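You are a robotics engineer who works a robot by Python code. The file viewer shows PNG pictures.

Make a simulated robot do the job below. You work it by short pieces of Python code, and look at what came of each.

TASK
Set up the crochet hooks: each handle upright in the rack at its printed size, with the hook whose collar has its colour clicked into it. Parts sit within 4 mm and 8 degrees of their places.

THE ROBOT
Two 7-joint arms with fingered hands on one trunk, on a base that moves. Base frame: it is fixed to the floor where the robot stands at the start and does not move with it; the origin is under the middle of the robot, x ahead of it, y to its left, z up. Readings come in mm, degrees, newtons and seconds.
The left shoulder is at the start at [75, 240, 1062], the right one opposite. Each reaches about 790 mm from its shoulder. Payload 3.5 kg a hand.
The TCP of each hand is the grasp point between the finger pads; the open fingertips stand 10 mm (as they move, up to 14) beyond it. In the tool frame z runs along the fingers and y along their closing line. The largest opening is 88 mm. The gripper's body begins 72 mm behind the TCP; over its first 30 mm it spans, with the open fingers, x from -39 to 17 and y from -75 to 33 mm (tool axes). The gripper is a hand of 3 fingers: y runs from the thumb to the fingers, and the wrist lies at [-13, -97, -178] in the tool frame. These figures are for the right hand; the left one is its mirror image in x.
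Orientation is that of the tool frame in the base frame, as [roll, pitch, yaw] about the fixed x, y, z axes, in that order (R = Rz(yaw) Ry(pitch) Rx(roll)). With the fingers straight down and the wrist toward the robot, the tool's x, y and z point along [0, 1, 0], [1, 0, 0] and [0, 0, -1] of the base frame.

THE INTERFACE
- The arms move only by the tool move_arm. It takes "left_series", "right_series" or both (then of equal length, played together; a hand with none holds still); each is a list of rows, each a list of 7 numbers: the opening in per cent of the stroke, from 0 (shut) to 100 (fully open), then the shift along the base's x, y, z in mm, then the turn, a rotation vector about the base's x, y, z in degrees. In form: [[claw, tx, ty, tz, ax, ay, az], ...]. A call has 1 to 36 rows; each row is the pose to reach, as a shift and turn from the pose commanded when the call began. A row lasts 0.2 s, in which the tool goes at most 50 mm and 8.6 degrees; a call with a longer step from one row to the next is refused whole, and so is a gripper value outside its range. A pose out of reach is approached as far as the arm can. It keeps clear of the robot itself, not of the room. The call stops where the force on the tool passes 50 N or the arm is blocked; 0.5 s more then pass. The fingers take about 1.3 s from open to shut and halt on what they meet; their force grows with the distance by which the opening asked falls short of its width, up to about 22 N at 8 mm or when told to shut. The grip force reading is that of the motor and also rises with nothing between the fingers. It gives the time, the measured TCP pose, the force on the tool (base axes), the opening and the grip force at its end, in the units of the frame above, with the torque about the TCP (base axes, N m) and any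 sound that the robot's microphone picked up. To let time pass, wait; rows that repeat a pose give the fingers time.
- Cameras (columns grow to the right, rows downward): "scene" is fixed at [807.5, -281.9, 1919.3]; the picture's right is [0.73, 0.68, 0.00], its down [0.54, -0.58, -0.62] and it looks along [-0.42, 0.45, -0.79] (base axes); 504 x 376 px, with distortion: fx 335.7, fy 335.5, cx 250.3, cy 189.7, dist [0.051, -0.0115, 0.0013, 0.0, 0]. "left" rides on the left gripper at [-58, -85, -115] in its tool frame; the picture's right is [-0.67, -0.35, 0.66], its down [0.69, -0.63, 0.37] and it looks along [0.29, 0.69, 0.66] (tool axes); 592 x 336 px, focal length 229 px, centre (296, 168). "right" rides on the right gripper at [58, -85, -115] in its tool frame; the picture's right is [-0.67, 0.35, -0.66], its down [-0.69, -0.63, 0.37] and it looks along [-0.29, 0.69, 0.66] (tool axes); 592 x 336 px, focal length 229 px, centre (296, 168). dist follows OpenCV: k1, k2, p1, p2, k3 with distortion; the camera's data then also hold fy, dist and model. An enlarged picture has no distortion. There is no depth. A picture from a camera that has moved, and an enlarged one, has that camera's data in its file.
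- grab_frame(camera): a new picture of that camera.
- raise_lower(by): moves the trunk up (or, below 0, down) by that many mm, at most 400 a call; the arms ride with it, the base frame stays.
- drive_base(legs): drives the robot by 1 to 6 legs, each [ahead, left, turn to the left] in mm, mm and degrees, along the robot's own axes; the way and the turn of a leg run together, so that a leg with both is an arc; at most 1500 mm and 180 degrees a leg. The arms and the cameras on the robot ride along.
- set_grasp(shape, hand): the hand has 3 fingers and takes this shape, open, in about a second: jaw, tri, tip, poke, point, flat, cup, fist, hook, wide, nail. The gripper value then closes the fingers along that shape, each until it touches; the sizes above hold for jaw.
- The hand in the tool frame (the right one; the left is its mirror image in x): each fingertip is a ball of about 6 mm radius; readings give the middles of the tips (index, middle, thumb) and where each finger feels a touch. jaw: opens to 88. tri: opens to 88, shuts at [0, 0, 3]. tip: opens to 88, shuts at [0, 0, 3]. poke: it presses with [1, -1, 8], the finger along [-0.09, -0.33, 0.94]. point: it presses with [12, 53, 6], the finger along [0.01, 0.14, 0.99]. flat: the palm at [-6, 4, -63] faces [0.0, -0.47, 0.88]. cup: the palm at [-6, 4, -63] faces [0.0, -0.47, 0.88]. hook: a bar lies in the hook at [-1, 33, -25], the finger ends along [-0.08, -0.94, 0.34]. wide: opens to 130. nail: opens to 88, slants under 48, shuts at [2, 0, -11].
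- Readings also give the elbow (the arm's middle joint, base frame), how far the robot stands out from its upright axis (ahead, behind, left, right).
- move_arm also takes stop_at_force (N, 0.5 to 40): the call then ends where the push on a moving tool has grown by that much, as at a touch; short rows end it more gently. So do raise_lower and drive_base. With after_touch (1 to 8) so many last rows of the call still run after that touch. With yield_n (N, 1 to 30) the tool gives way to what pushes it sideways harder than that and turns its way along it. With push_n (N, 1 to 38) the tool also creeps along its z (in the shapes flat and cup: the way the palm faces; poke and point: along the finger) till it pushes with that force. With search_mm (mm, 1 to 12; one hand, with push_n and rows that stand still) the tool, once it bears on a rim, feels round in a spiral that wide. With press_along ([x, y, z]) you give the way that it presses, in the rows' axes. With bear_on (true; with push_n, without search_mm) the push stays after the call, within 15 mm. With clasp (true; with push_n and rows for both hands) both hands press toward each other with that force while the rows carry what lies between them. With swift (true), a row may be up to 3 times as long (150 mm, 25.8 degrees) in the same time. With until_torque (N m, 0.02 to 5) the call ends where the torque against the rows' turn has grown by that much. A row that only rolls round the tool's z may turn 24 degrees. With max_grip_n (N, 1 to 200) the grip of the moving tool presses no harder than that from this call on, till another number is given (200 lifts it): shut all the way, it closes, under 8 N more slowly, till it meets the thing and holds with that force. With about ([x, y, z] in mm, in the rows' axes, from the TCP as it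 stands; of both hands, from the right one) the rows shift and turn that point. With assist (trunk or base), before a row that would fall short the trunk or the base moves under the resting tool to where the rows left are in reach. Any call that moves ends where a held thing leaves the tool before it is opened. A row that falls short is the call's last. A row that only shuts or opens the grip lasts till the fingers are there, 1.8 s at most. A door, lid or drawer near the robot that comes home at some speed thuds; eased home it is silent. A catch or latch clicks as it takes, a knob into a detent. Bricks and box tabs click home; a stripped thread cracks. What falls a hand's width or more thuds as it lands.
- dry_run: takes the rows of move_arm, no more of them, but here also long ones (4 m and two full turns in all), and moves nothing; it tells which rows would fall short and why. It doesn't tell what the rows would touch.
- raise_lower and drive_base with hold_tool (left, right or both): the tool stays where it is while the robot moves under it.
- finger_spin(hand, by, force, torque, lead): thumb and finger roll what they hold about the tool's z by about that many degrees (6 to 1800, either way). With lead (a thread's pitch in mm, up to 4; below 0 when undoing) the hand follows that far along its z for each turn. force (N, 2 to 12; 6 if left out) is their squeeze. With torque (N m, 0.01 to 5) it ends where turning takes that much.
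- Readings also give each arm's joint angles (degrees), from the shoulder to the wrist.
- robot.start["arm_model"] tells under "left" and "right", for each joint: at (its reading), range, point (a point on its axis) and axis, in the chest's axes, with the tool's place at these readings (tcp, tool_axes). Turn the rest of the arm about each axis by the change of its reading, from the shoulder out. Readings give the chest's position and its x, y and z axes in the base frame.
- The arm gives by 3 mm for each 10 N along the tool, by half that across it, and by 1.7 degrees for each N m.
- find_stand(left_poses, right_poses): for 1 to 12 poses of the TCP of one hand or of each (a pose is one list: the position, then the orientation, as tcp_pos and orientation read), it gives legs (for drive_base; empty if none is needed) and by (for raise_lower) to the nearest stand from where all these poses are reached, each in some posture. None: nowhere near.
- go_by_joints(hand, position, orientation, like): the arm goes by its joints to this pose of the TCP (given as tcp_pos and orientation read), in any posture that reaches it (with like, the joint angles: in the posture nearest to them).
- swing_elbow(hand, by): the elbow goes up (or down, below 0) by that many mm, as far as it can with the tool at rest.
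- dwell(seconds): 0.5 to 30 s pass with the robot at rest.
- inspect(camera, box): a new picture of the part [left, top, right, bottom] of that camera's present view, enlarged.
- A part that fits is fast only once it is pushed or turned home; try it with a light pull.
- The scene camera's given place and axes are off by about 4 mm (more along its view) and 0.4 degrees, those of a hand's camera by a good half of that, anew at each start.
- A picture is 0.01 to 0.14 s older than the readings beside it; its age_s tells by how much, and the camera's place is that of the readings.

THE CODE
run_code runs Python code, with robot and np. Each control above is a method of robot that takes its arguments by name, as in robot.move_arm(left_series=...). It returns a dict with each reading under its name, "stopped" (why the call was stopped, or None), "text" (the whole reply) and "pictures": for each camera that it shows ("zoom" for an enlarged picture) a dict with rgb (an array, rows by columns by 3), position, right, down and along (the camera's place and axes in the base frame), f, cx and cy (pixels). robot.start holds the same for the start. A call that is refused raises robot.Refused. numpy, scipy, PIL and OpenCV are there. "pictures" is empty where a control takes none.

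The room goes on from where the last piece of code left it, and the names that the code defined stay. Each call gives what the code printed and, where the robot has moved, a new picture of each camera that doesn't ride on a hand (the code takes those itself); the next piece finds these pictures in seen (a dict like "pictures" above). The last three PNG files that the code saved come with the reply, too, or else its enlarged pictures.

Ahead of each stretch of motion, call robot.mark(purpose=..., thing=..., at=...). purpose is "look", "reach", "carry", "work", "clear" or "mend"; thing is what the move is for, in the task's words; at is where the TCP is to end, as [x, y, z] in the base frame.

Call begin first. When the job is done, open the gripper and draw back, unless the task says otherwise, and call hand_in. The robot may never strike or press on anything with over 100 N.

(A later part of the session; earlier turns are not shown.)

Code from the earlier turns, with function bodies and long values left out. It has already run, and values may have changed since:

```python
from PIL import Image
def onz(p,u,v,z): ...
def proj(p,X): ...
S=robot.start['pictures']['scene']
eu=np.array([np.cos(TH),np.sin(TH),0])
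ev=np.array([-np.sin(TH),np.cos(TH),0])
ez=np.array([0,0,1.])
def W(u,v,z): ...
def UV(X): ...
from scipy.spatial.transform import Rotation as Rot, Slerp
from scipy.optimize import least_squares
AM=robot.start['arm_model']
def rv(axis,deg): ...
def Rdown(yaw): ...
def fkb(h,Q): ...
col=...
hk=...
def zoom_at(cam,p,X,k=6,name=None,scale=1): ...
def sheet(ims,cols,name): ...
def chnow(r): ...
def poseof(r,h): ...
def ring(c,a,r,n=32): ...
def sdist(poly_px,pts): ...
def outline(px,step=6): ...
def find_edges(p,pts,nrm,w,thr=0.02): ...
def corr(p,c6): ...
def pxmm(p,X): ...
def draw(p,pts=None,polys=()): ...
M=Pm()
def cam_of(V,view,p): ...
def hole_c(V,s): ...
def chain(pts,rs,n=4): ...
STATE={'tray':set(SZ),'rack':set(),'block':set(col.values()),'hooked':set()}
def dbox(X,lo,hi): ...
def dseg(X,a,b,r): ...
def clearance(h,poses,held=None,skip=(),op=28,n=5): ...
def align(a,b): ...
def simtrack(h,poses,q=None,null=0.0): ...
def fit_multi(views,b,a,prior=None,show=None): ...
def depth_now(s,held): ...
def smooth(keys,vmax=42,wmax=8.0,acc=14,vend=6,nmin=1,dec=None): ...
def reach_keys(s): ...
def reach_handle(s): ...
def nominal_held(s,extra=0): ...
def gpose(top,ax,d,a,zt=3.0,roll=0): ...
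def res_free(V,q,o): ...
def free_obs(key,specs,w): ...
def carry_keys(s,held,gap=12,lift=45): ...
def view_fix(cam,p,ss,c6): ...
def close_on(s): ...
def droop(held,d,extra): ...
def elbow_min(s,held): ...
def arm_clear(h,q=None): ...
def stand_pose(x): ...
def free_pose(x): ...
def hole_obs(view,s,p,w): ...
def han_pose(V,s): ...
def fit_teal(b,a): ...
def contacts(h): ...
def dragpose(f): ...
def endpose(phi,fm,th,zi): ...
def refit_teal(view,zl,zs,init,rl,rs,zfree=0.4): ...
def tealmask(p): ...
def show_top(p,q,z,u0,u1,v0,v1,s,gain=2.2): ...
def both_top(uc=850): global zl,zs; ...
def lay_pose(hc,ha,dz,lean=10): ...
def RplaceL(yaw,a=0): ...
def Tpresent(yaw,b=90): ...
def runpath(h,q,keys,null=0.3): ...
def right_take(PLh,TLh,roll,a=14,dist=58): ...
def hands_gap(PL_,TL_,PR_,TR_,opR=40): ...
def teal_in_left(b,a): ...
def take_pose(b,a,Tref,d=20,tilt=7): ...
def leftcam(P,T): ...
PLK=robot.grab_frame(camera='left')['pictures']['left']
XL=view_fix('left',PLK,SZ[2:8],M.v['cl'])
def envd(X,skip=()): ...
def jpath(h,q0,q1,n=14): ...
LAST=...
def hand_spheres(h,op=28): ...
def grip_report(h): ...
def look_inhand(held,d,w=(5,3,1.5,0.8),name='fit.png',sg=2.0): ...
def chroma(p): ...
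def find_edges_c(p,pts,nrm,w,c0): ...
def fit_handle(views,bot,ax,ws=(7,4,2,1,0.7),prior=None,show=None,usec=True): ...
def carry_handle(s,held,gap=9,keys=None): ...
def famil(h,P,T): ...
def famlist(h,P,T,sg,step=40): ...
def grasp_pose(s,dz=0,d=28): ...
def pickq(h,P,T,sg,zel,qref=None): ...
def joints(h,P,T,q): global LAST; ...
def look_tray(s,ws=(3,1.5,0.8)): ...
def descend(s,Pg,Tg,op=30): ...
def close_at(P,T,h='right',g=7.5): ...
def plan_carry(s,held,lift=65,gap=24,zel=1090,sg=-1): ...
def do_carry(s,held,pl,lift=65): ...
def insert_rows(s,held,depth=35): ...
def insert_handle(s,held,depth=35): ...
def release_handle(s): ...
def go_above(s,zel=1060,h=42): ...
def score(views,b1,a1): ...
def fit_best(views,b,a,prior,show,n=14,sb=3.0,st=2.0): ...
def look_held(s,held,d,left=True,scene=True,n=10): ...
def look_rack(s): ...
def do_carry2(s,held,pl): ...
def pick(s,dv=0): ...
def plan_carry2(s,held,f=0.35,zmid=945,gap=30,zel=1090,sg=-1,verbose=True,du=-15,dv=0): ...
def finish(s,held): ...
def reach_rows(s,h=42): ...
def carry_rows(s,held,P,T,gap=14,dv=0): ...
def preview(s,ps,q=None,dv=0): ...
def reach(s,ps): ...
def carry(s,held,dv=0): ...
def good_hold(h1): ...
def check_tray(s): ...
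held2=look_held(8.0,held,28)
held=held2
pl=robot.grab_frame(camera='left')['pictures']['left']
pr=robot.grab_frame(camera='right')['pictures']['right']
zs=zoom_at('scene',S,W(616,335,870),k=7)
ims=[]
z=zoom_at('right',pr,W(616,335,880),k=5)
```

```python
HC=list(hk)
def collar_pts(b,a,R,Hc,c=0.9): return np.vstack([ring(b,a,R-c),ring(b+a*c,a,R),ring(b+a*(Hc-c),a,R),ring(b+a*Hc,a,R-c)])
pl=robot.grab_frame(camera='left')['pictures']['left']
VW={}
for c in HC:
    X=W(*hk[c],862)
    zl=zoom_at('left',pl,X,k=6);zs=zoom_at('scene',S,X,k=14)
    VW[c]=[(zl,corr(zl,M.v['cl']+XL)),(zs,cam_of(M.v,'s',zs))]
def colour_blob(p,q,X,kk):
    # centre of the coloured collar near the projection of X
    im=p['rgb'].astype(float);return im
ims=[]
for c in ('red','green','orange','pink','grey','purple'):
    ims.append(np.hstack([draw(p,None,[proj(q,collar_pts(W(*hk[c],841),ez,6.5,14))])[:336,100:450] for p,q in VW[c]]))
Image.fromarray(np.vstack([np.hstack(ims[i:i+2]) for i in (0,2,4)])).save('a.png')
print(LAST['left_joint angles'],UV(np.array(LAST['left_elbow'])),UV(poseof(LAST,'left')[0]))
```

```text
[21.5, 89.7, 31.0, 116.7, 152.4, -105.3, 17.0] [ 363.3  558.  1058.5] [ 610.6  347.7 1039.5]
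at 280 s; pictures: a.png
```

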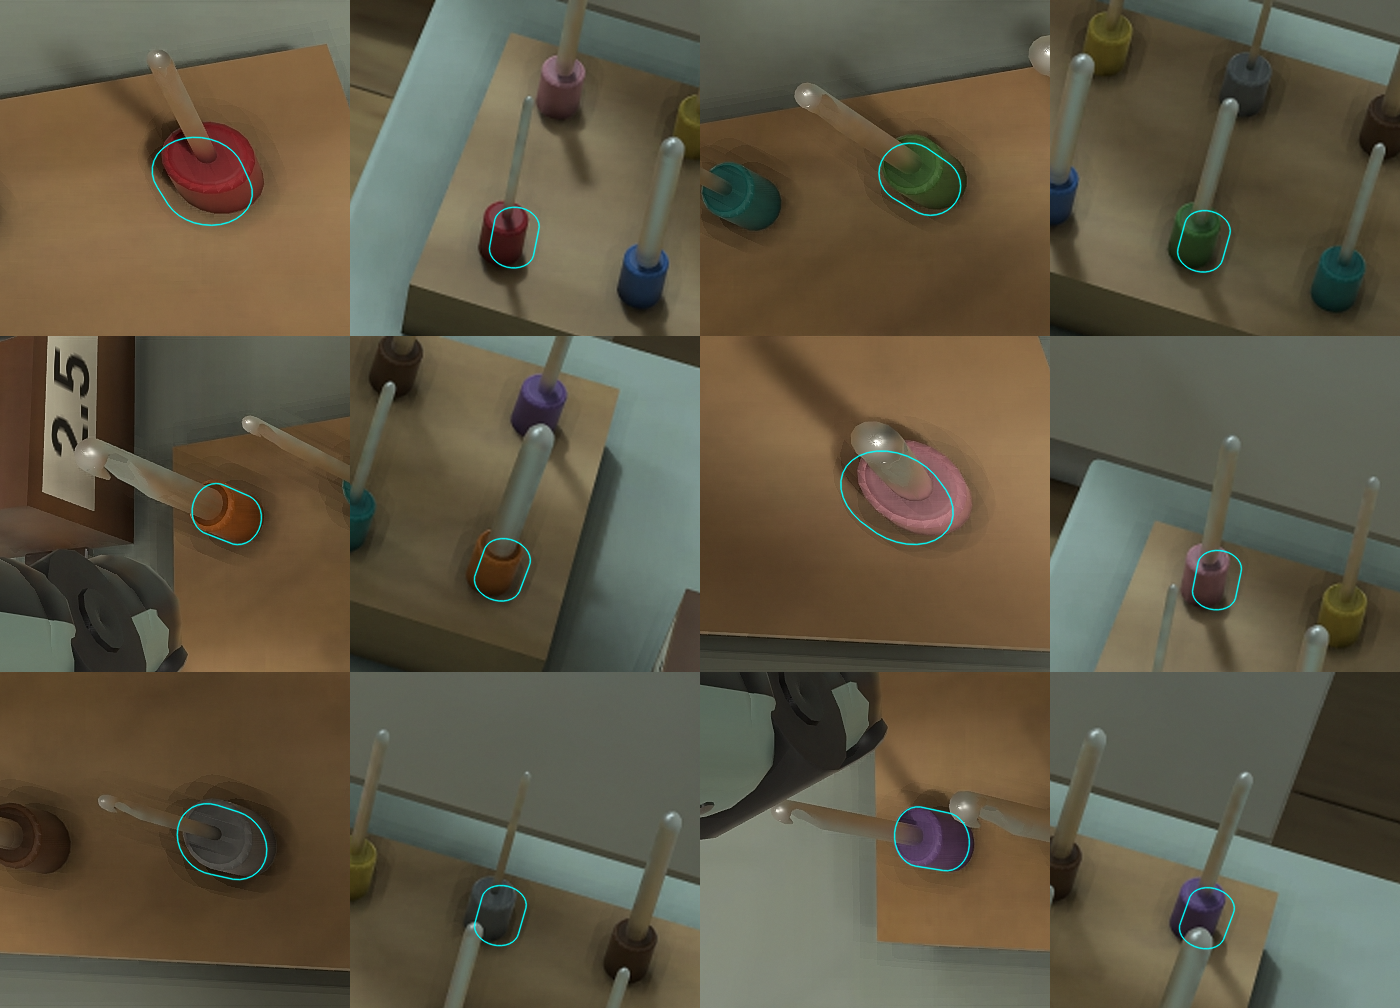

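```python
def edges_for(p,q,pts3,w,thr=0.006,mask=None):
    kk=pxmm(q,pts3.mean(0));pts,nr=outline(proj(q,pts3),max(2.5,kk*0.8))
    e=find_edges(p,pts,nr,max(2.5,kk*w),thr)
    return e,kk
hx={c:np.array([hk[c][0]-2.0,hk[c][1]-0.0]) for c in HC};sh=np.array([843.,6.4,14.])
for w in (2.5,1.6,1.0,0.7):
    E={c:[edges_for(p,q,collar_pts(W(*hx[c],sh[0]),ez,sh[1],sh[2]),w) for p,q in VW[c]] for c in HC}
    def f(x):
        r=[]
        for i,c in enumerate(HC):
            pts=collar_pts(W(x[3+2*i],x[4+2*i],x[0]),ez,x[1],x[2])
            for (p,q),(e,kk) in zip(VW[c],E[c]):
                if len(e): r.append(sdist(proj(q,pts),e)/kk)
        return np.concatenate(r)
    x0=np.r_[sh,np.concatenate([hx[c] for c in HC])]
    sol=least_squares(f,x0,loss='cauchy',f_scale=max(0.15,w/6),x_scale=1.0);x=sol.x;sh=x[:3]
    for i,c in enumerate(HC): hx[c]=x[3+2*i:5+2*i]
    print(w,sh.round(2),np.median(abs(f(x))).round(2))
print({c:hx[c].round(1).tolist() for c in HC})
ims=[]
for c in ('red','green','orange','pink','grey','brown'):
    ims.append(np.hstack([draw(p,None,[proj(q,collar_pts(W(*hx[c],sh[0]),ez,sh[1],sh[2]))])[:336,100:450] for p,q in VW[c]]))
Image.fromarray(np.vstack([np.hstack(ims[i:i+2]) for i in (0,2,4)])).save('a.png')
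```

```text
2.5 [842.2   6.4  16.3] 0.32
1.6 [841.9   6.4  16.4] 0.22
1.0 [841.5   6.4  16.5] 0.09
0.7 [841.5   6.4  16.5] 0.07
{'pink': [529.2, 363.6], 'yellow': [570.5, 364.5], 'grey': [612.6, 364.8], 'brown': [654.7, 365.0], 'purple': [696.9, 365.4], 'red': [528.8, 303.9], 'blue': [570.9, 304.2], 'green': [613.0, 304.6], 'teal': [655.1, 305.1], 'orange': [697.3, 305.6]}
at 280 s; pictures: a.png
```

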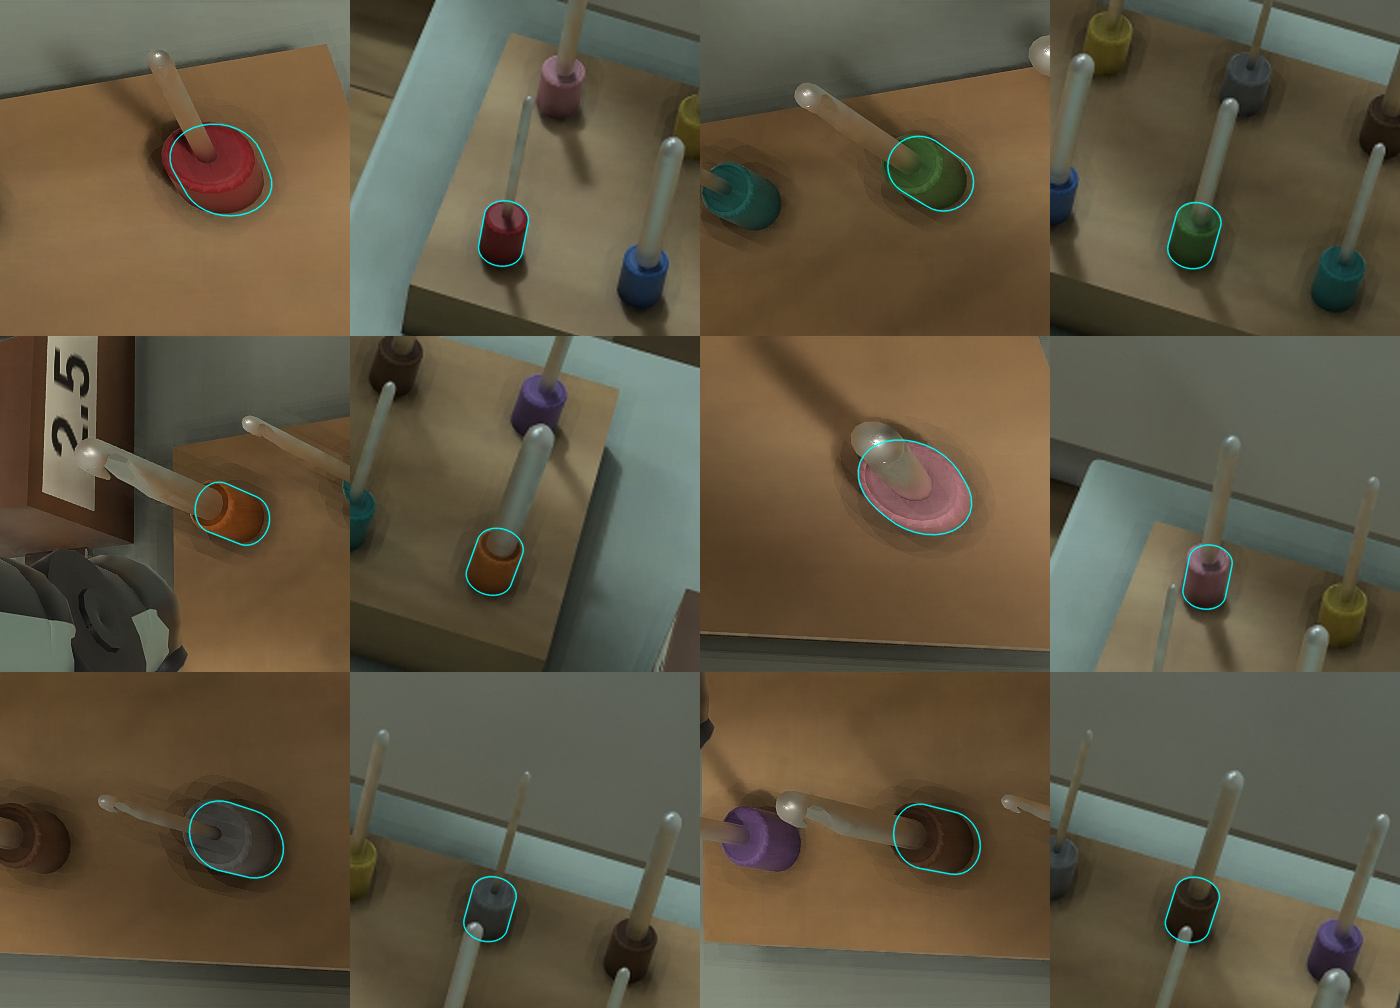

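```python
print(pl['position']-PLK['position'],XL.round(2))
pr=robot.grab_frame(camera='right')['pictures']['right']
FR=['red','blue','green','teal','orange']
for c in FR:
    zr=zoom_at('right',pr,W(*hx[c],872),k=7);VW[c]=VW[c][:2]+[(zr,corr(zr,M.v['cr']))]
def qq(c,j,off): 
    p,q=VW[c][j];q=dict(q);q['position']=q['position']+off[3*j:3*j+3];return q
off=np.zeros(9)
for c in HC: hx[c]=hx[c]+[1.0,0]
off[3:6]=eu*1.0
for w in (2.2,1.4,1.0,0.7,0.6):
    E={c:[edges_for(VW[c][j][0],qq(c,j,off),collar_pts(W(*hx[c],sh[0]),ez,sh[1],sh[2]),w*(1.5 if j==2 else 1)) for j in range(len(VW[c]))] for c in HC}
    def f(x):
        r=[x[23:]*np.repeat([0.6,0.2,0.2],3)]
        for i,c in enumerate(HC):
            pts=collar_pts(W(x[3+2*i],x[4+2*i],x[0]),ez,x[1],x[2])
            for j,(e,kk) in enumerate(E[c]):
                if len(e): r.append(sdist(proj(qq(c,j,x[23:]),pts),e)/kk)
        return np.concatenate(r)
    x0=np.r_[sh,np.concatenate([hx[c] for c in HC]),off]
    sol=least_squares(f,x0,loss='cauchy',f_scale=max(0.15,w/6),x_scale=1.0,max_nfev=15);x=sol.x;sh=x[:3];off=x[23:]
    for i,c in enumerate(HC): hx[c]=x[3+2*i:5+2*i]
    print(w,sh.round(2),np.median(abs(f(x))).round(2),[UV(off[3*j:3*j+3]).round(1) for j in range(3)])
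print({c:hx[c].round(1).tolist() for c in HC})
def hook_pts(b,a,s,L=70): return np.vstack([ring(b+a*15,a,s/2),ring(b+a*(L-s/2),a,s/2),ring(b+a*L,a,s/6)])
siz={v:k for k,v in col.items()}
ims=[]
for c in ('red','green','orange'):
    ims.append(np.hstack([draw(VW[c][j][0],None,[proj(qq(c,j,off),collar_pts(W(*hx[c],sh[0]),ez,sh[1],sh[2])),proj(qq(c,j,off),hook_pts(W(*hx[c],sh[0]),ez,siz[c]))])[:336,80:500] for j in range(3)]))
Image.fromarray(np.vstack(ims)).save('a.png')
```

```text
[ 1.4  0.  -0.2] [-0.3  0.1  0.1 -0.  -0.   0. ]
2.2 [843.2   6.4  16. ] 0.08 [array([-0.1,  0. , -0. ]), array([0.7, 0.9, 0.3]), array([ 0.1, -0.7, -0.3])]
1.4 [843.3   6.4  16.1] 0.07 [array([-0.1,  0. ,  0. ]), array([0.7, 1.1, 0.1]), array([ 0.1, -0.7, -0.2])]
1.0 [843.4   6.4  16.1] 0.07 [array([-0.,  0.,  0.]), array([ 0.7,  1.4, -0. ]), array([ 0.1, -0.7, -0.1])]
0.7 [843.4   6.4  16.1] 0.07 [array([-0.,  0.,  0.]), array([ 0.7,  1.4, -0.1]), array([ 0.1, -0.7, -0.1])]
0.6 [843.4   6.4  16.1] 0.06 [array([-0.,  0.,  0.]), array([ 0.7,  1.4, -0.1]), array([ 0.1, -0.7, -0.1])]
{'pink': [529.2, 363.7], 'yellow': [571.2, 364.2], 'grey': [613.3, 364.6], 'brown': [655.3, 364.9], 'purple': [697.4, 365.4], 'red': [529.7, 303.9], 'blue': [571.7, 304.2], 'green': [613.8, 304.6], 'teal': [655.8, 305.0], 'orange': [697.9, 305.4]}
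at 280 s; pictures: a.png
```

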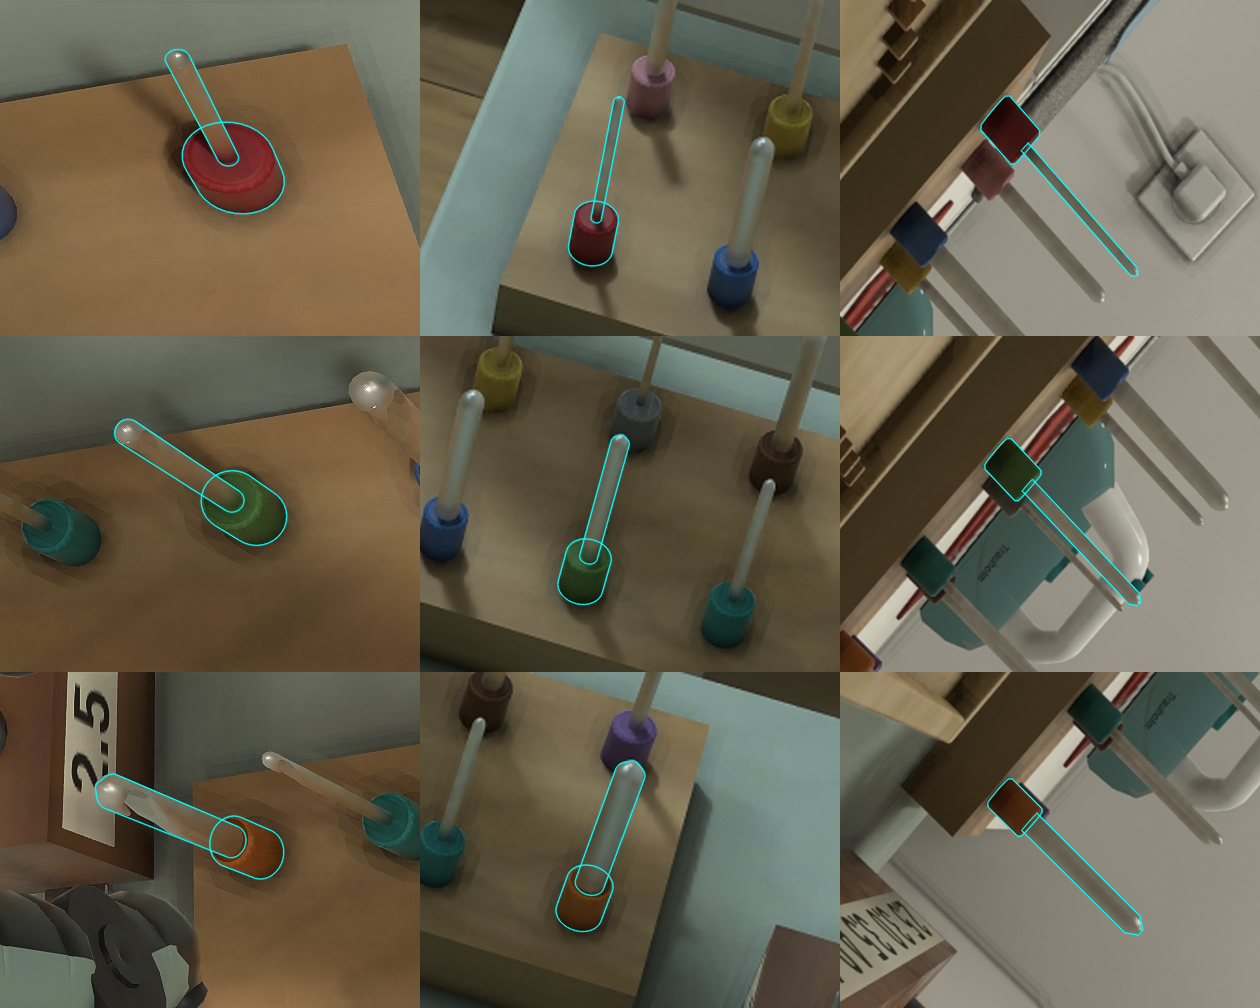

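```python
print(AM['left']['range'])
ZB=843.4
ch=chnow(LAST)
for c,yaw in (('orange',-90),('orange',-60),('pink',-90),('pink',-60)):
    for sg in (1,-1):
        print(c,yaw,sg);famlist('left',W(*hx[c],856),Rdown(yaw),sg,90)
for s,yaw in ((8.0,-30),(2.5,-30)):
    for sg in (1,-1):
        print(s,yaw,sg);famlist('left',hole_c(M.v,s)+ez*71,Rdown(yaw),sg,90)
```

```text
[[-66.0, 170.0], [-23.0, 147.0], [-147.0, 147.0], [2.0, 144.0], [-164.0, 164.0], [-164.0, 164.0], [-172.0, 172.0]]
orange -90 1
     [  44.   41.   10.  100. -162.  154.   60.] [482. 433. 863.] 2 (-13, 'table')
     [  44.   65.  -12.  100. -112.  109.   89.] [458. 509. 949.] 44 (67, 'grey')
     [ 58.  82. -42. 101. -84.  84.  92.] [ 454.  531. 1039.] 43 (81, 'purple')
     [124.   2. 130. 101.  42. 133. -32.] [ 601.  154. 1129.] 17 (81, 'purple')
orange -90 -1
     [  44.   39.   11.  100.  150. -158.   14.] [483. 428. 860.] 6 (-17, 'table')
     [  44.   66.  -13.  100.  138. -108.  -22.] [457. 510. 951.] 26 (68, 'grey')
     [ 59.  83. -42. 101. 145. -83. -40.] [ 454.  531. 1040.] 19 (81, 'purple')
     [ 102.   89. -100.  102.  158.  -65.  -61.] [ 465.  515. 1130.] 6 (81, 'purple')
orange -60 1
     [  35.   46.   10.  112. -147.  123.  110.] [442. 462. 860.] 17 (14, 'table')
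     [  34.   69.   -6.  112. -115.   89.  129.] [420. 528. 951.] 32 (70, 'yellow')
     [ 44.  87. -29. 113. -93.  65. 135.] [ 416.  546. 1040.] 31 (79, 'brown')
     [ 96.  97. -94. 115. -71.  43. 131.] [ 427.  533. 1130.] 29 (79, 'brown')
     [-29. 142.  16. 107.  -3.  31.  85.] [ 451.  453. 1222.] 5 (79, 'brown')
orange -60 -1
     [  35.   45.   10.  112.  119. -123.   15.] [442. 461. 860.] 32 (13, 'table')
     [ 34.  70.  -7. 112. 118. -88.   1.] [419. 530. 955.] 32 (71, 'yellow')
     [ 109.  -11.  109.  114.   13. -162.  -63.] [ 591.  117. 1040.] 2 (74, 'brown')
     [ 126.   -2.  130.  114.  -30. -124. -101.] [ 593.  133. 1130.] 17 (79, 'brown')
     [ -28.  144.   14.  108. -162.  -31.  -84.] [ 454.  446. 1227.] 2 (79, 'brown')
pink -90 1
     [   9.   50.   33.  128. -135.  147.   69.] [317. 502. 860.] 16 (89, 'pink')
     [  -5.   69.   30.  127. -104.  110.   85.] [282. 550. 950.] 17 (107, 'pink')
     [-22.  85.  34. 126. -84.  87.  86.] [ 275.  565. 1040.] 18 (108, 'pink')
     [-64.  98.  62. 124. -65.  68.  80.] [ 288.  555. 1130.] 2 (108, 'pink')
     [ 28. 129. -44. 129. -33.  54.  59.] [ 329.  509. 1220.] 15 (108, 'pink')
pink -90 -1
     [   9.   50.   33.  128.  162. -146.    6.] [316. 504. 861.] 2 (89, 'pink')
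     [  -5.   69.   30.  127.  148. -110.  -24.] [282. 550. 950.] 16 (107, 'pink')
     [ 152.  136. -145.  128.  143.  -88.  -46.] [ 269.  550. 1050.] 2 (108, 'pink')
     [-64.  98.  62. 124. 153. -68. -63.] [ 288.  555. 1130.] 2 (108, 'pink')
     [ 137.   24.  136.  129.  -81. -101. -163.] [ 584.  247. 1221.] 9 (108, 'pink')
pink -60 1
     [  -2.   49.   40.  136. -127.  121.  107.] [265. 504. 865.] 8 (106, 'pink')
     [ -17.   64.   40.  136. -107.   93.  118.] [232. 543. 949.] 8 (109, 'pink')
     [ 140.  145. -134.  137.  -94.   72.  116.] [ 216.  535. 1040.] 2 (109, 'pink')
     [121.  13. 123. 138.  38. 137. -55.] [ 616.  213. 1130.] 6 (99, 'pink')
     [ 52. 134. -69. 139. -33.  32.  90.] [ 280.  508. 1221.] 5 (109, 'pink')
pink -60 -1
     [  -1.   48.   40.  136.  136. -122.   11.] [267. 502. 861.] 8 (105, 'pink')
     [-17.  64.  40. 136. 128. -92.  -7.] [232. 543. 950.] 8 (109, 'pink')
     [ 140.  145. -134.  137.  126.  -72.  -24.] [ 216.  535. 1039.] 2 (109, 'pink')
     [ 120.   13.  123.  138.  -37. -138. -131.] [ 616.  213. 1128.] 6 (98, 'pink')
     [ 53. 133. -70. 139. 162. -32. -73.] [ 279.  509. 1218.] 2 (109, 'pink')
8.0 -30 1
     [ 85. -15. -12.  70. 145. 119. 157.] [553.  95. 950.] 8 (56, 'rimnear')
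     [ 101.   10.  -53.   71. -160.   98. -164.] [ 614.  177. 1040.] 4 (108, 'red')
     [ 119.   18.  -81.   72. -126.   74. -144.] [ 611.  187. 1130.] 28 (131, 'wall')
     [ 141.   14. -117.   71.  -82.   43. -136.] [ 562.  145. 1220.] 29 (131, 'wall')
8.0 -30 -1
     [  85.  -15.  -13.   70.   47. -119.   59.] [555.  98. 950.] 8 (56, 'rimnear')
     [101.  10. -53.  71.  80. -98.  76.] [ 614.  177. 1041.] 33 (108, 'red')
     [118.  18. -81.  72.  95. -75.  77.] [ 611.  187. 1128.] 41 (131, 'wall')
     [ 141.   14. -117.   71.  120.  -43.   67.] [ 562.  145. 1220.] 29 (131, 'wall')
2.5 -30 1
     [ 58.  25.  15. 108. 146. 162.  99.] [547. 347. 874.] 2 (-39, 'yellow')
     [  57.   56.   -8.  108. -151.  113.  154.] [513. 468. 948.] 13 (42, 'pink')
     [110. -19.  91. 110.  77. 139.  40.] [ 570.   82. 1038.] 4 (132, 'wall')
     [130. -14. 117. 110.  80. 112.  46.] [ 559.   75. 1129.] 9 (132, 'wall')
     [147.  -1. 140. 109.  79.  85.  51.] [ 541.  109. 1222.] 7 (132, 'wall')
2.5 -30 -1
     [  58.   25.   15.  108.  111. -162.   64.] [547. 347. 874.] 2 (-39, 'yellow')
     [  57.   56.   -9.  108.  103. -112.   48.] [512. 470. 950.] 36 (44, 'pink')
     [ 110.  -19.   91.  110.    2. -138.  -34.] [ 570.   82. 1040.] 4 (132, 'wall')
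     [ 97.  87. -75. 110. 107. -60.  36.] [ 474.  510. 1129.] 34 (132, 'wall')
     [-33. 141.  41. 101. 131. -34.  13.] [ 456.  450. 1220.] 6 (132, 'wall')
at 280 s; pictures: none, as the robot has not moved
```

```python
qs=cam_of(M.v,'s',S)
for px,z in (((275,168),0),((355,187),0),((232,72),880),((385,103),880)):
    try: print(UV(onz(qs,np.array(px,float),z)).round(0))
    except Exception as e: print(e)
for c in HC: hk[c]=tuple(hx[c])
_e3=envd
def envd(X,skip=()):
    D=_e3(X,skip)
    for k in STATE['block']:
        if k not in skip: D[k]=np.minimum(dseg(X,[*hk[k],843],[*hk[k],913.4-siz[k]/2],siz[k]/2+0.3),dseg(X,[*hk[k],843],[*hk[k],854],6.8))
    if 'block' not in skip: D['block']=dbox(X,[508,280,800],[722,390,843.4])
    return D
ORDER=[8.0,7.0,6.0,5.5,5.0,4.5,4.0,3.5,3.0,2.5]
st0={k:set(v) for k,v in STATE.items()}
for s in ORDER:
    c=col[s];out=[]
    for yaw in (-90,-75,-60,-45,-30,0):
        T=Rdown(yaw);ps=[(W(*hx[c],z)-T[:,0]*2,T) for z in (856,870,885,900,915)]
        out.append((yaw,clearance('left',ps,skip=(c,'block'),n=1,op=26)[0][1:3]))
    STATE['block'].discard(c);o2=[]
    for yaw in (-60,-45,-30,0):
        T=Rdown(yaw);ps=[(hole_c(M.v,s)+ez*z-T[:,0]*2,T) for z in (71,85,100)]
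        o2.append((yaw,clearance('left',ps,skip=(f'rack{s}',),n=1,op=26)[0][1:3]))
    STATE['hooked'].add(s);print(s,c,out,'\n      ',o2)
for k in STATE: STATE[k]=set(st0[k])
```

```text
onz() missing 1 required positional argument: 'z'
onz() missing 1 required positional argument: 'z'
onz() missing 1 required positional argument: 'z'
onz() missing 1 required positional argument: 'z'
8.0 orange [(-90, ('purple', 8)), (-75, ('purple', 12)), (-60, ('rack', 17)), (-45, ('rack', 12)), (-30, ('teal', 6)), (0, ('teal', -9))] 
       [(-60, ('rack7.0', 21)), (-45, ('rack7.0', 25)), (-30, ('rack7.0', 30)), (0, ('rack7.0', 31))]
7.0 blue [(-90, ('yellow', 8)), (-75, ('yellow', 12)), (-60, ('green', 13)), (-45, ('green', 7)), (-30, ('green', -1)), (0, ('red', -9))] 
       [(-60, ('hook8.0', 1)), (-45, ('hook8.0', 10)), (-30, ('hook8.0', 17)), (0, ('hook8.0', 26))]
6.0 brown [(-90, ('teal', 16)), (-75, ('teal', 13)), (-60, ('purple', 13)), (-45, ('purple', 7)), (-30, ('purple', -1)), (0, ('grey', -9))] 
       [(-60, ('hook7.0', 2)), (-45, ('hook7.0', 11)), (-30, ('hook7.0', 17)), (0, ('hook7.0', 27))]
5.5 pink [(-90, ('red', 16)), (-75, ('red', 13)), (-60, ('yellow', 13)), (-45, ('yellow', 7)), (-30, ('yellow', 0)), (0, ('yellow', 1))] 
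       [(-60, ('hook6.0', 2)), (-45, ('hook6.0', 11)), (-30, ('hook6.0', 18)), (0, ('hook6.0', 27))]
5.0 green [(-90, ('grey', 8)), (-75, ('grey', 13)), (-60, ('teal', 13)), (-45, ('teal', 8)), (-30, ('teal', 0)), (0, ('teal', 1))] 
       [(-60, ('hook5.5', 2)), (-45, ('hook5.5', 11)), (-30, ('hook5.5', 18)), (0, ('hook5.5', 28))]
4.5 purple [(-90, ('table', 26)), (-75, ('table', 26)), (-60, ('table', 26)), (-45, ('table', 26)), (-30, ('table', 26)), (0, ('table', 26))] 
       [(-60, ('hook5.0', 3)), (-45, ('hook5.0', 12)), (-30, ('hook5.0', 18)), (0, ('hook5.0', 28))]
4.0 yellow [(-90, ('grey', 23)), (-75, ('grey', 18)), (-60, ('grey', 14)), (-45, ('grey', 8)), (-30, ('grey', 0)), (0, ('grey', 2))] 
       [(-60, ('hook4.5', 3)), (-45, ('hook4.5', 12)), (-30, ('hook4.5', 19)), (0, ('hook4.5', 28))]
3.5 teal [(-90, ('table', 26)), (-75, ('grey', 24)), (-60, ('grey', 21)), (-45, ('grey', 23)), (-30, ('table', 26)), (0, ('table', 26))] 
       [(-60, ('hook4.0', 3)), (-45, ('hook4.0', 12)), (-30, ('hook4.0', 19)), (0, ('hook4.0', 28))]
3.0 red [(-90, ('table', 26)), (-75, ('table', 26)), (-60, ('table', 26)), (-45, ('table', 26)), (-30, ('table', 26)), (0, ('table', 26))] 
       [(-60, ('hook3.5', 3)), (-45, ('hook3.5', 12)), (-30, ('hook3.5', 19)), (0, ('hook3.5', 29))]
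2.5 grey [(-90, ('table', 26)), (-75, ('table', 26)), (-60, ('table', 26)), (-45, ('table', 26)), (-30, ('table', 26)), (0, ('table', 26))] 
       [(-60, ('hook3.0', 4)), (-45, ('hook3.0', 13)), (-30, ('hook3.0', 19)), (0, ('hook3.0', 29))]
at 280 s; pictures: none, as the robot has not moved
```

```python
YP,YR,RHO=-68,-30,2.5;ZT=928.0;LS=20.0
def Rh(yaw): return Rdown(yaw)@rv(np.array([1.,0,0]),-RHO)
GP=np.array([2.0,0.8,2.7])
def hook_grasp(c,dz=0):
    T=Rh(YP);return W(*hx[c],ZB+10+dz)-T@GP,T
HN=(GP+Rh(0).T@(-ez*10),Rh(0).T@ez)   # collar bottom and axis in the tool frame
def sock(s):
    return SOCK[s] if s in SOCK else hole_c(M.v,s)+ez*(ZT-870)
SOCK={}
def hook_place(s,hh,g,tgt=None):
    "g: height of the collar's bottom over the handle's top"
    T=Rh(YR);T=align(T@hh[1],ez)@T
    return (sock(s) if tgt is None else tgt)+ez*g-T@hh[0],T
def hook_spheres(hh,s): return np.array(list(chain([hh[0]-hh[1]*(LS-3),hh[0]],[3,3],4))+list(chain([hh[0]+hh[1]*4,hh[0]+hh[1]*12],[6.5,6.5],2))+list(chain([hh[0]+hh[1]*20,hh[0]+hh[1]*66],[s/2,s/2],5)))
def hook_carry_keys(s,hh,P,T,g):
    Pp,Tp=hook_place(s,hh,g);sl=Slerp([0,1],Rot.from_matrix([T,Tp]));d=Pp-P;d[2]=0;L=np.linalg.norm(d);d/=L
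    keys=[(P,T),(P+ez*30,T),(P+ez*72,T)]
    X=P+d*min(35,L*0.3);X[2]=962;keys.append((X,sl(min(35/L,0.3)*0.5).as_matrix()))
    X=Pp-d*min(60,L*0.35)-eu*(14 if L>200 else 0);X[2]=Pp[2]+8;keys.append((X,sl(0.85).as_matrix()))
    return keys+[(Pp,Tp)]
def hook_reach_keys(c,P,T,from_rack=True):
    Pg,Tg=hook_grasp(c);sl=Slerp([0,1],Rot.from_matrix([T,Tg]));keys=[(P,T)]
    if from_rack:
        keys+=[(P+ez*14+T[:,0]*0,T),(P+ez*38+ev*22-eu*0,T)];P=keys[-1][0]
    d=Pg-P;d[2]=0;L=np.linalg.norm(d);d/=L
    X=Pg-d*min(45,L*0.4);X[2]=962;keys.append((X,sl(0.85).as_matrix()))
    return keys+[(Pg+ez*72,Tg),(Pg+ez*36,Tg),(Pg,Tg)]
q=np.array(LAST['left_joint angles']);P,T=poseof(LAST,'left');first=True;rg=np.array(AM['left']['range'])
for s in ORDER:
    c=col[s];ps=smooth(hook_reach_keys(c,P,T,not first),dec=7,vend=4);o=simtrack('left',ps,q=q);first=False
    cl=clearance('left',ps,skip=(c,'block')+tuple(f'{k}{x}' for k in('hook','rack') for x in ORDER[max(0,ORDER.index(s)-1):ORDER.index(s)]),n=1,op=26)
    STATE['block'].discard(c);P,T=ps[-1]
    pc=smooth(hook_carry_keys(s,HN,P,T,LS+6),acc=9,dec=8);o2=simtrack('left',pc+[hook_place(s,HN,g) for g in (15,0)],q=o[-1][0])
    cl2=clearance('left',pc[3:],hook_spheres(HN,s),skip=(f'rack{s}',),n=1,op=14)
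    Qs=np.array([x[0] for x in o+o2]);mg=np.minimum(Qs-rg[:,0],rg[:,1]-Qs).min(0)
    print(s,len(ps),len(pc),'pick',o[-1][0],o[-1][1],'place',o2[-1][0],o2[-1][1],'err',max(x[2] for x in o+o2),'mg',mg.min(),mg.argmin()+1,min(arm_clear('left',x[0])[0] for x in (o+o2)[::2]),cl,cl2)
    q=o2[-1][0];P,T=hook_place(s,HN,0);STATE['hooked'].add(s)
for k in STATE: STATE[k]=set(st0[k])
```

```text
8.0 9 17 pick [ 34.  67.  -4. 109. 124. -93.  -8.] [421. 524. 940.] place [103.  13. -58.  74.  80. -93.  78.] [ 617.  187. 1051.] err 0.0 mg 14.0 5 (64, 'yellow') [('thumb', 'purple', 13, 8)] [('held', 'rack7.0', 18, 10)]
7.0 19 17 pick [  2.  69.  20. 134. 125. -89.  -4.] [308. 548. 942.] place [103.  24. -63.  85.  84. -90.  81.] [ 625.  238. 1067.] err 0.0 mg 8.0 4 (74, 'pink') [('thumb', 'yellow', 13, 18)] [('index', 'hook8.0', 18, 13)]
6.0 18 17 pick [ 25. 104. -22. 111. 149. -57. -47.] [ 363.  554. 1108.] place [101.  32. -63.  93.  85. -90.  81.] [ 625.  284. 1065.] err 0.0 mg 2.0 5 (96, 'green') [('middle', 'purple', 16, 17)] [('index', 'hook7.0', 18, 13)]
5.5 18 17 pick [ 80. 130. -92. 136. 154. -45. -67.] [ 261.  530. 1176.] place [102.  42. -68. 100.  88. -84.  79.] [ 616.  331. 1087.] err 15.1 mg 2.0 5 (100, 'red') [('middle', 'yellow', 16, 17)] [('index', 'hook6.0', 19, 13)]
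5.0 15 14 pick [ 53. 110. -53. 129. 140. -42. -41.] [ 359.  547. 1140.] place [ 97.  49. -63. 106.  88. -85.  76.] [ 603.  371. 1073.] err 0.0 mg 13.0 5 (78, 'yellow') [('thumb', 'grey', 14, 14)] [('index', 'hook5.5', 19, 10)]
4.5 15 13 pick [ 46.  96. -39. 103. 145. -64. -41.] [ 398.  551. 1079.] place [ 94.  57. -61. 110.  90. -82.  71.] [ 583.  411. 1074.] err 0.0 mg 12.0 5 (110, 'red') [('index', 'hook5.5', 18, 0)] [('index', 'hook5.0', 19, 9)]
4.0 15 14 pick [ 70. 123. -79. 129. 157. -45. -65.] [ 303.  537. 1173.] place [ 91.  64. -59. 112.  92. -79.  65.] [ 559.  446. 1076.] err 12.6 mg 2.0 5 (119, 'red') [('middle', 'grey', 17, 14)] [('index', 'hook4.5', 19, 10)]
3.5 13 12 pick [ 50. 101. -44. 120. 136. -51. -33.] [ 388.  550. 1101.] place [ 85.  71. -54. 113.  95. -77.  58.] [ 532.  476. 1072.] err 0.0 mg 19.0 5 (82, 'grey') [('thumb', 'grey', 18, 12)] [('index', 'hook4.0', 20, 8)]
3.0 14 13 pick [ 61. 126. -71. 142. 146. -31. -57.] [ 295.  528. 1190.] place [ 72.  72. -38. 113.  98. -82.  50.] [ 509.  496. 1039.] err 25.1 mg 2.0 4 (113, 'grey') [('index', 'hook4.0', 19, 0)] [('index', 'hook3.5', 17, 8)]
2.5 12 12 pick [ 50. 116. -56. 121. 158. -46. -62.] [ 340.  541. 1161.] place [ 73.  82. -44. 111. 103. -71.  40.] [ 475.  519. 1071.] err 24.8 mg 2.0 5 (123, 'hook3.0') [('index', 'hook3.5', 20, 0)] [('index', 'hook3.0', 20, 8)]
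at 280 s; pictures: none, as the robot has not moved
```

```python
def track2(h,poses,q,chh=None):
    chh=chh or chnow(LAST);cp,cR=chh;rg=np.array(AM[h]['range']);Q=np.array([q],float);out=[]
    for P,T in poses:
        Pc=cR.T@(P-cp);Tc=cR.T@T
        for k in range(7):
            p,t,pts,axs=fkb(h,Q);e=np.r_[(Pc-p[0])/200,Rot.from_matrix(Tc@t[0].T).as_rotvec()]
            if k==6: break
            J=np.concatenate([np.cross(axs[0],p[0]-pts[0])/200,axs[0]],1).T;free=np.ones(7,bool)
            for _ in range(3):
                Jf=J*free;dq=np.degrees(Jf.T@np.linalg.solve(Jf@Jf.T+1e-3*np.eye(6),e));bad=((Q[0]+dq<rg[:,0]+3)&(dq<0)|(Q[0]+dq>rg[:,1]-3)&(dq>0))&free
                if not bad.any(): break
                free&=~bad
            Q=Q+dq*min(1,20/(abs(dq).max()+1e-9))
        out.append((Q[0].round(0),UV(cp+cR@pts[0,3]).round(0),round(np.linalg.norm(e)*200,1)))
    return out
def simall(dzc=0,verbose=False):
    chh=chnow(LAST);chh=(chh[0]+ez*dzc,chh[1])
    q=np.array(LAST['left_joint angles']);P,T=poseof(LAST,'left');P=P+ez*dzc;first=True;res=[]
    for s in ORDER:
        c=col[s];ps=smooth(hook_reach_keys(c,P,T,not first),dec=7,vend=4);o=track2('left',ps,q,chh);first=False;P,T=ps[-1]
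        pc=smooth(hook_carry_keys(s,HN,P,T,LS+6),acc=9,dec=8);o2=track2('left',pc+[hook_place(s,HN,g) for g in (15,0)],o[-1][0],chh)
        Qs=np.array([x[0] for x in o+o2]);mg=np.minimum(Qs-rg[:,0],rg[:,1]-Qs).min(0)
        res.append((s,int(o[-1][1][2]),int(o2[-1][1][2]),int(mg.min()),int(mg.argmin()+1),float(max(x[2] for x in o+o2)),int(abs(np.diff(Qs,axis=0)).max())))
        q=o2[-1][0];P,T=hook_place(s,HN,0)
    return res
for YP,YR,dzc in ((-68,-30,0),(-60,-30,0),(-62,-38,0),(-65,-30,80),(-65,-30,150)):
    print(YP,YR,dzc,simall(dzc))
YP,YR=-65,-30
for px,z in (((275,168),0),((355,187),0),((232,72),880),((385,103),880)): print(UV(onz(qs,*px,z)).round(0))
print(robot.start['text'][:1500])
```

```text
-68 -30 0 [(8.0, 940, 1051, 14, 5, 0.0, 11), (7.0, 941, 1066, 8, 4, 0.0, 28), (6.0, 1117, 1069, 3, 5, 0.0, 22), (5.5, 1147, 1134, 5, 4, 0.0, 31), (5.0, 1141, 1124, 14, 4, 0.0, 20), (4.5, 1110, 1121, 9, 5, 0.0, 21), (4.0, 1161, 1103, 4, 5, 0.0, 21), (3.5, 1116, 1099, 18, 5, 0.0, 16), (3.0, 1194, 1098, 4, 4, 17.8, 18), (2.5, 1150, 1115, 5, 5, 0.0, 19)]
-60 -30 0 [(8.0, 941, 1049, 14, 5, 0.0, 10), (7.0, 931, 1061, 6, 4, 0.0, 31), (6.0, 1135, 1063, 6, 5, 0.0, 25), (5.5, 1169, 1046, 3, 4, 0.0, 42), (5.0, 1155, 1212, 4, 2, 108.1, 43), (4.5, 1146, 1191, 4, 1, 102.4, 21), (4.0, 1121, 1186, 6, 1, 72.3, 15), (3.5, 1146, 1176, 3, 1, 41.8, 16), (3.0, 1114, 1167, 3, 2, 8.2, 14), (2.5, 1135, 1167, 3, 1, 0.0, 14)]
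-62 -38 0 [(8.0, 940, 1041, 14, 5, 0.0, 10), (7.0, 932, 1053, 7, 4, 0.0, 29), (6.0, 1130, 1054, 5, 5, 0.0, 25), (5.5, 1155, 1108, 4, 4, 0.0, 31), (5.0, 1145, 1094, 12, 4, 0.0, 18), (4.5, 1106, 1090, 14, 5, 0.0, 16), (4.0, 1174, 1065, 3, 5, 0.0, 21), (3.5, 1106, 1059, 21, 4, 0.0, 16), (3.0, 1196, 1088, 4, 4, 24.1, 24), (2.5, 1163, 1076, 4, 5, 0.0, 18)]
-65 -30 80 [(8.0, 945, 1045, 14, 5, 0.0, 10), (7.0, 943, 1045, 5, 4, 0.0, 13), (6.0, 1008, 1054, 19, 4, 0.0, 13), (5.5, 982, 1056, 4, 4, 0.0, 25), (5.0, 1114, 1068, 13, 4, 0.0, 25), (4.5, 1087, 1081, 23, 4, 0.0, 20), (4.0, 1223, 1103, 7, 5, 0.0, 33), (3.5, 1137, 1110, 21, 4, 0.0, 19), (3.0, 1250, 1251, 3, 2, 17.1, 52), (2.5, 1217, 1261, 3, 1, 0.0, 19)]
-65 -30 150 [(8.0, 970, 1049, 14, 5, 0.0, 9), (7.0, 965, 1036, 6, 4, 0.0, 12), (6.0, 995, 1031, 21, 4, 0.0, 11), (5.5, 1028, 1042, 5, 4, 0.0, 14), (5.0, 1057, 1052, 15, 4, 0.0, 16), (4.5, 1072, 1069, 25, 4, 0.0, 19), (4.0, 1230, 1096, 4, 5, 0.0, 42), (3.5, 1131, 1114, 23, 4, 0.0, 19), (3.0, 1215, 1318, 3, 4, 55.1, 74), (2.5, 1291, 1305, 3, 2, 48.3, 37)]
[ 172. 1114.    0.]
[ 775. 1160.    0.]
[-62. 923. 880.]
[747. 960. 880.]
t: 0.0
left_tcp_pos: [364.4, 381.3, 1064.3]
left_orientation: [-179.9, 0.1, 89.9]
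left_force: [0.0, -0.8, 0.6]
left_wrist_torque: [-0.02, -0.02, 0.0]
left_grip_width: 88.0
left_grasp_force: 0.1
left_shape: jaw
left_fingertips: [[-5.1, 48.3, 2.5], [8.5, 50.4, 3.0], [0.1, -49.9, 1.5]]
left_joint angles: [-20.3, 90.4, 74.6, 129.1, 132.0, -109.3, 71.8]
left_elbow: [70.4, 542.2, 1092.8]
right_tcp_pos: [463.1, 23.2, 1098.3]
right_orientation: [-180.0, 0.0, 90.1]
right_force: [0.4, 0.5, -0.1]
right_wrist_torque: [-0.01, 0.0, -0.02]
right_grip_width: 87.5
right_grasp_force: 0.0
right_shape: jaw
right_fingertips: [[4.8, 49.2, 1.1], [-8.8, 50.5, 2.4], [-0.1, -50.7, 1.0]]
right_joint angles: [142.8, 45.4, -86.2, 105.6, -117.1, 100.2, -119.9]
right_elbow: [321.6, -275.1, 1287.5]
trunk travel left (down, up): [-150.0, 305.0]
robot x, y, heading: [3.0, -0.6, 0.2]
stands out: [526.0, 234.0, 611.0, 326.0]
chest position: [46.8, 2.1, 1065.9]
chest axes: [[0.9696, -0.0004, -0.2446], [0.0, 1.0, -0.0015], [0.2446, 0.0015, 0.9696]]
at 280 s; pictures: none, as the robot has not moved
```

```python
def simall(dv=0,du=0,dzc=0,q0=None):
    chh=chnow(LAST);D=ez*dzc+ev*dv+eu*du;chh=(chh[0]+D,chh[1])
    q=np.array(LAST['left_joint angles']) if q0 is None else q0;P,T=poseof(LAST,'left');P=P+D;first=True;res=[]
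    for s in ORDER:
        c=col[s];ps=smooth(hook_reach_keys(c,P,T,not first),dec=7,vend=4);o=track2('left',ps,q,chh);first=False;P,T=ps[-1]
        pc=smooth(hook_carry_keys(s,HN,P,T,LS+6),acc=9,dec=8);o2=track2('left',pc+[hook_place(s,HN,g) for g in (15,0)],o[-1][0],chh)
        Qs=np.array([x[0] for x in o+o2]);mg=np.minimum(Qs-rg[:,0],rg[:,1]-Qs).min(0)
        res.append((s,int(o[-1][1][2]),int(o2[-1][1][2]),int(mg.min()),int(mg.argmin()+1),float(max(x[2] for x in o+o2)),int(abs(np.diff(Qs,axis=0)).max())))
        q=o2[-1][0];P,T=hook_place(s,HN,0)
    return res
for dv,du in ((-80,0),(-120,0),(-120,-40),(-160,-40)):
    print(dv,du,simall(dv,du))
print({k:LAST[k] for k in LAST if 'stand' in k or 'robot' in k or 'trunk' in k})
pl=robot.grab_frame(camera='left')['pictures']['left']
Image.fromarray(pl['rgb']).resize((1184,672),Image.LANCZOS).save('a.png')
sheet([robot.start['pictures'][k]['rgb'] for k in robot.start['pictures']],2,'b.png')
```

```text
-80 0 [(8.0, 930, 1030, 13, 5, 0.0, 11), (7.0, 914, 1051, 12, 4, 0.0, 26), (6.0, 1010, 1054, 11, 5, 0.0, 29), (5.5, 1102, 1168, 4, 5, 0.0, 27), (5.0, 1144, 1156, 9, 5, 0.0, 18), (4.5, 1087, 1053, 5, 5, 17.9, 61), (4.0, 1135, 1157, 3, 5, 0.0, 26), (3.5, 1140, 1147, 8, 5, 0.0, 18), (3.0, 1132, 1138, 7, 5, 0.0, 15), (2.5, 1136, 1153, 3, 5, 0.0, 20)]
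-120 0 [(8.0, 929, 1021, 13, 5, 0.0, 11), (7.0, 912, 1044, 13, 5, 0.0, 22), (6.0, 1137, 1299, 3, 3, 12.5, 60), (5.5, 1064, 1197, 3, 5, 0.0, 17), (5.0, 1132, 1184, 7, 5, 0.0, 18), (4.5, 1057, 1045, 5, 5, 72.8, 83), (4.0, 1077, 1190, 5, 5, 0.0, 40), (3.5, 1140, 1174, 4, 5, 0.0, 18), (3.0, 1069, 1164, 4, 2, 0.0, 11), (2.5, 1106, 1173, 5, 5, 0.0, 20)]
-120 -40 [(8.0, 946, 1021, 13, 5, 0.0, 10), (7.0, 934, 1040, 15, 5, 0.0, 18), (6.0, 1035, 1045, 5, 5, 0.0, 12), (5.5, 1106, 1207, 3, 5, 0.0, 25), (5.0, 1140, 1194, 5, 5, 0.0, 16), (4.5, 1054, 1071, 4, 5, 0.0, 40), (4.0, 1109, 1206, 4, 5, 0.0, 40), (3.5, 1113, 1080, 3, 5, 4.8, 22), (3.0, 1129, 1148, 5, 5, 0.0, 22), (2.5, 1145, 1150, 6, 5, 48.8, 13)]
-160 -40 [(8.0, 951, 1012, 12, 5, 0.0, 10), (7.0, 935, 1032, 12, 5, 0.0, 15), (6.0, 1026, 1035, 4, 5, 0.0, 12), (5.5, 1068, 1248, 4, 5, 0.0, 40), (5.0, 1136, 1250, 3, 5, 5.5, 13), (4.5, 1020, 1048, 6, 5, 0.0, 40), (4.0, 1109, 1222, 3, 3, 4.2, 61), (3.5, 1052, 1050, 4, 5, 0.0, 80), (3.0, 1115, 1164, 4, 5, 0.0, 40), (2.5, 1132, 1179, 4, 5, 53.4, 22)]
{'trunk travel left (down, up)': [-139.0, 315.0], 'robot x, y, heading': [190.2, 94.0, 20.4], 'stands out': [556.0, 248.0, 604.0, 592.0]}
at 280 s; pictures: a.png, b.png
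```

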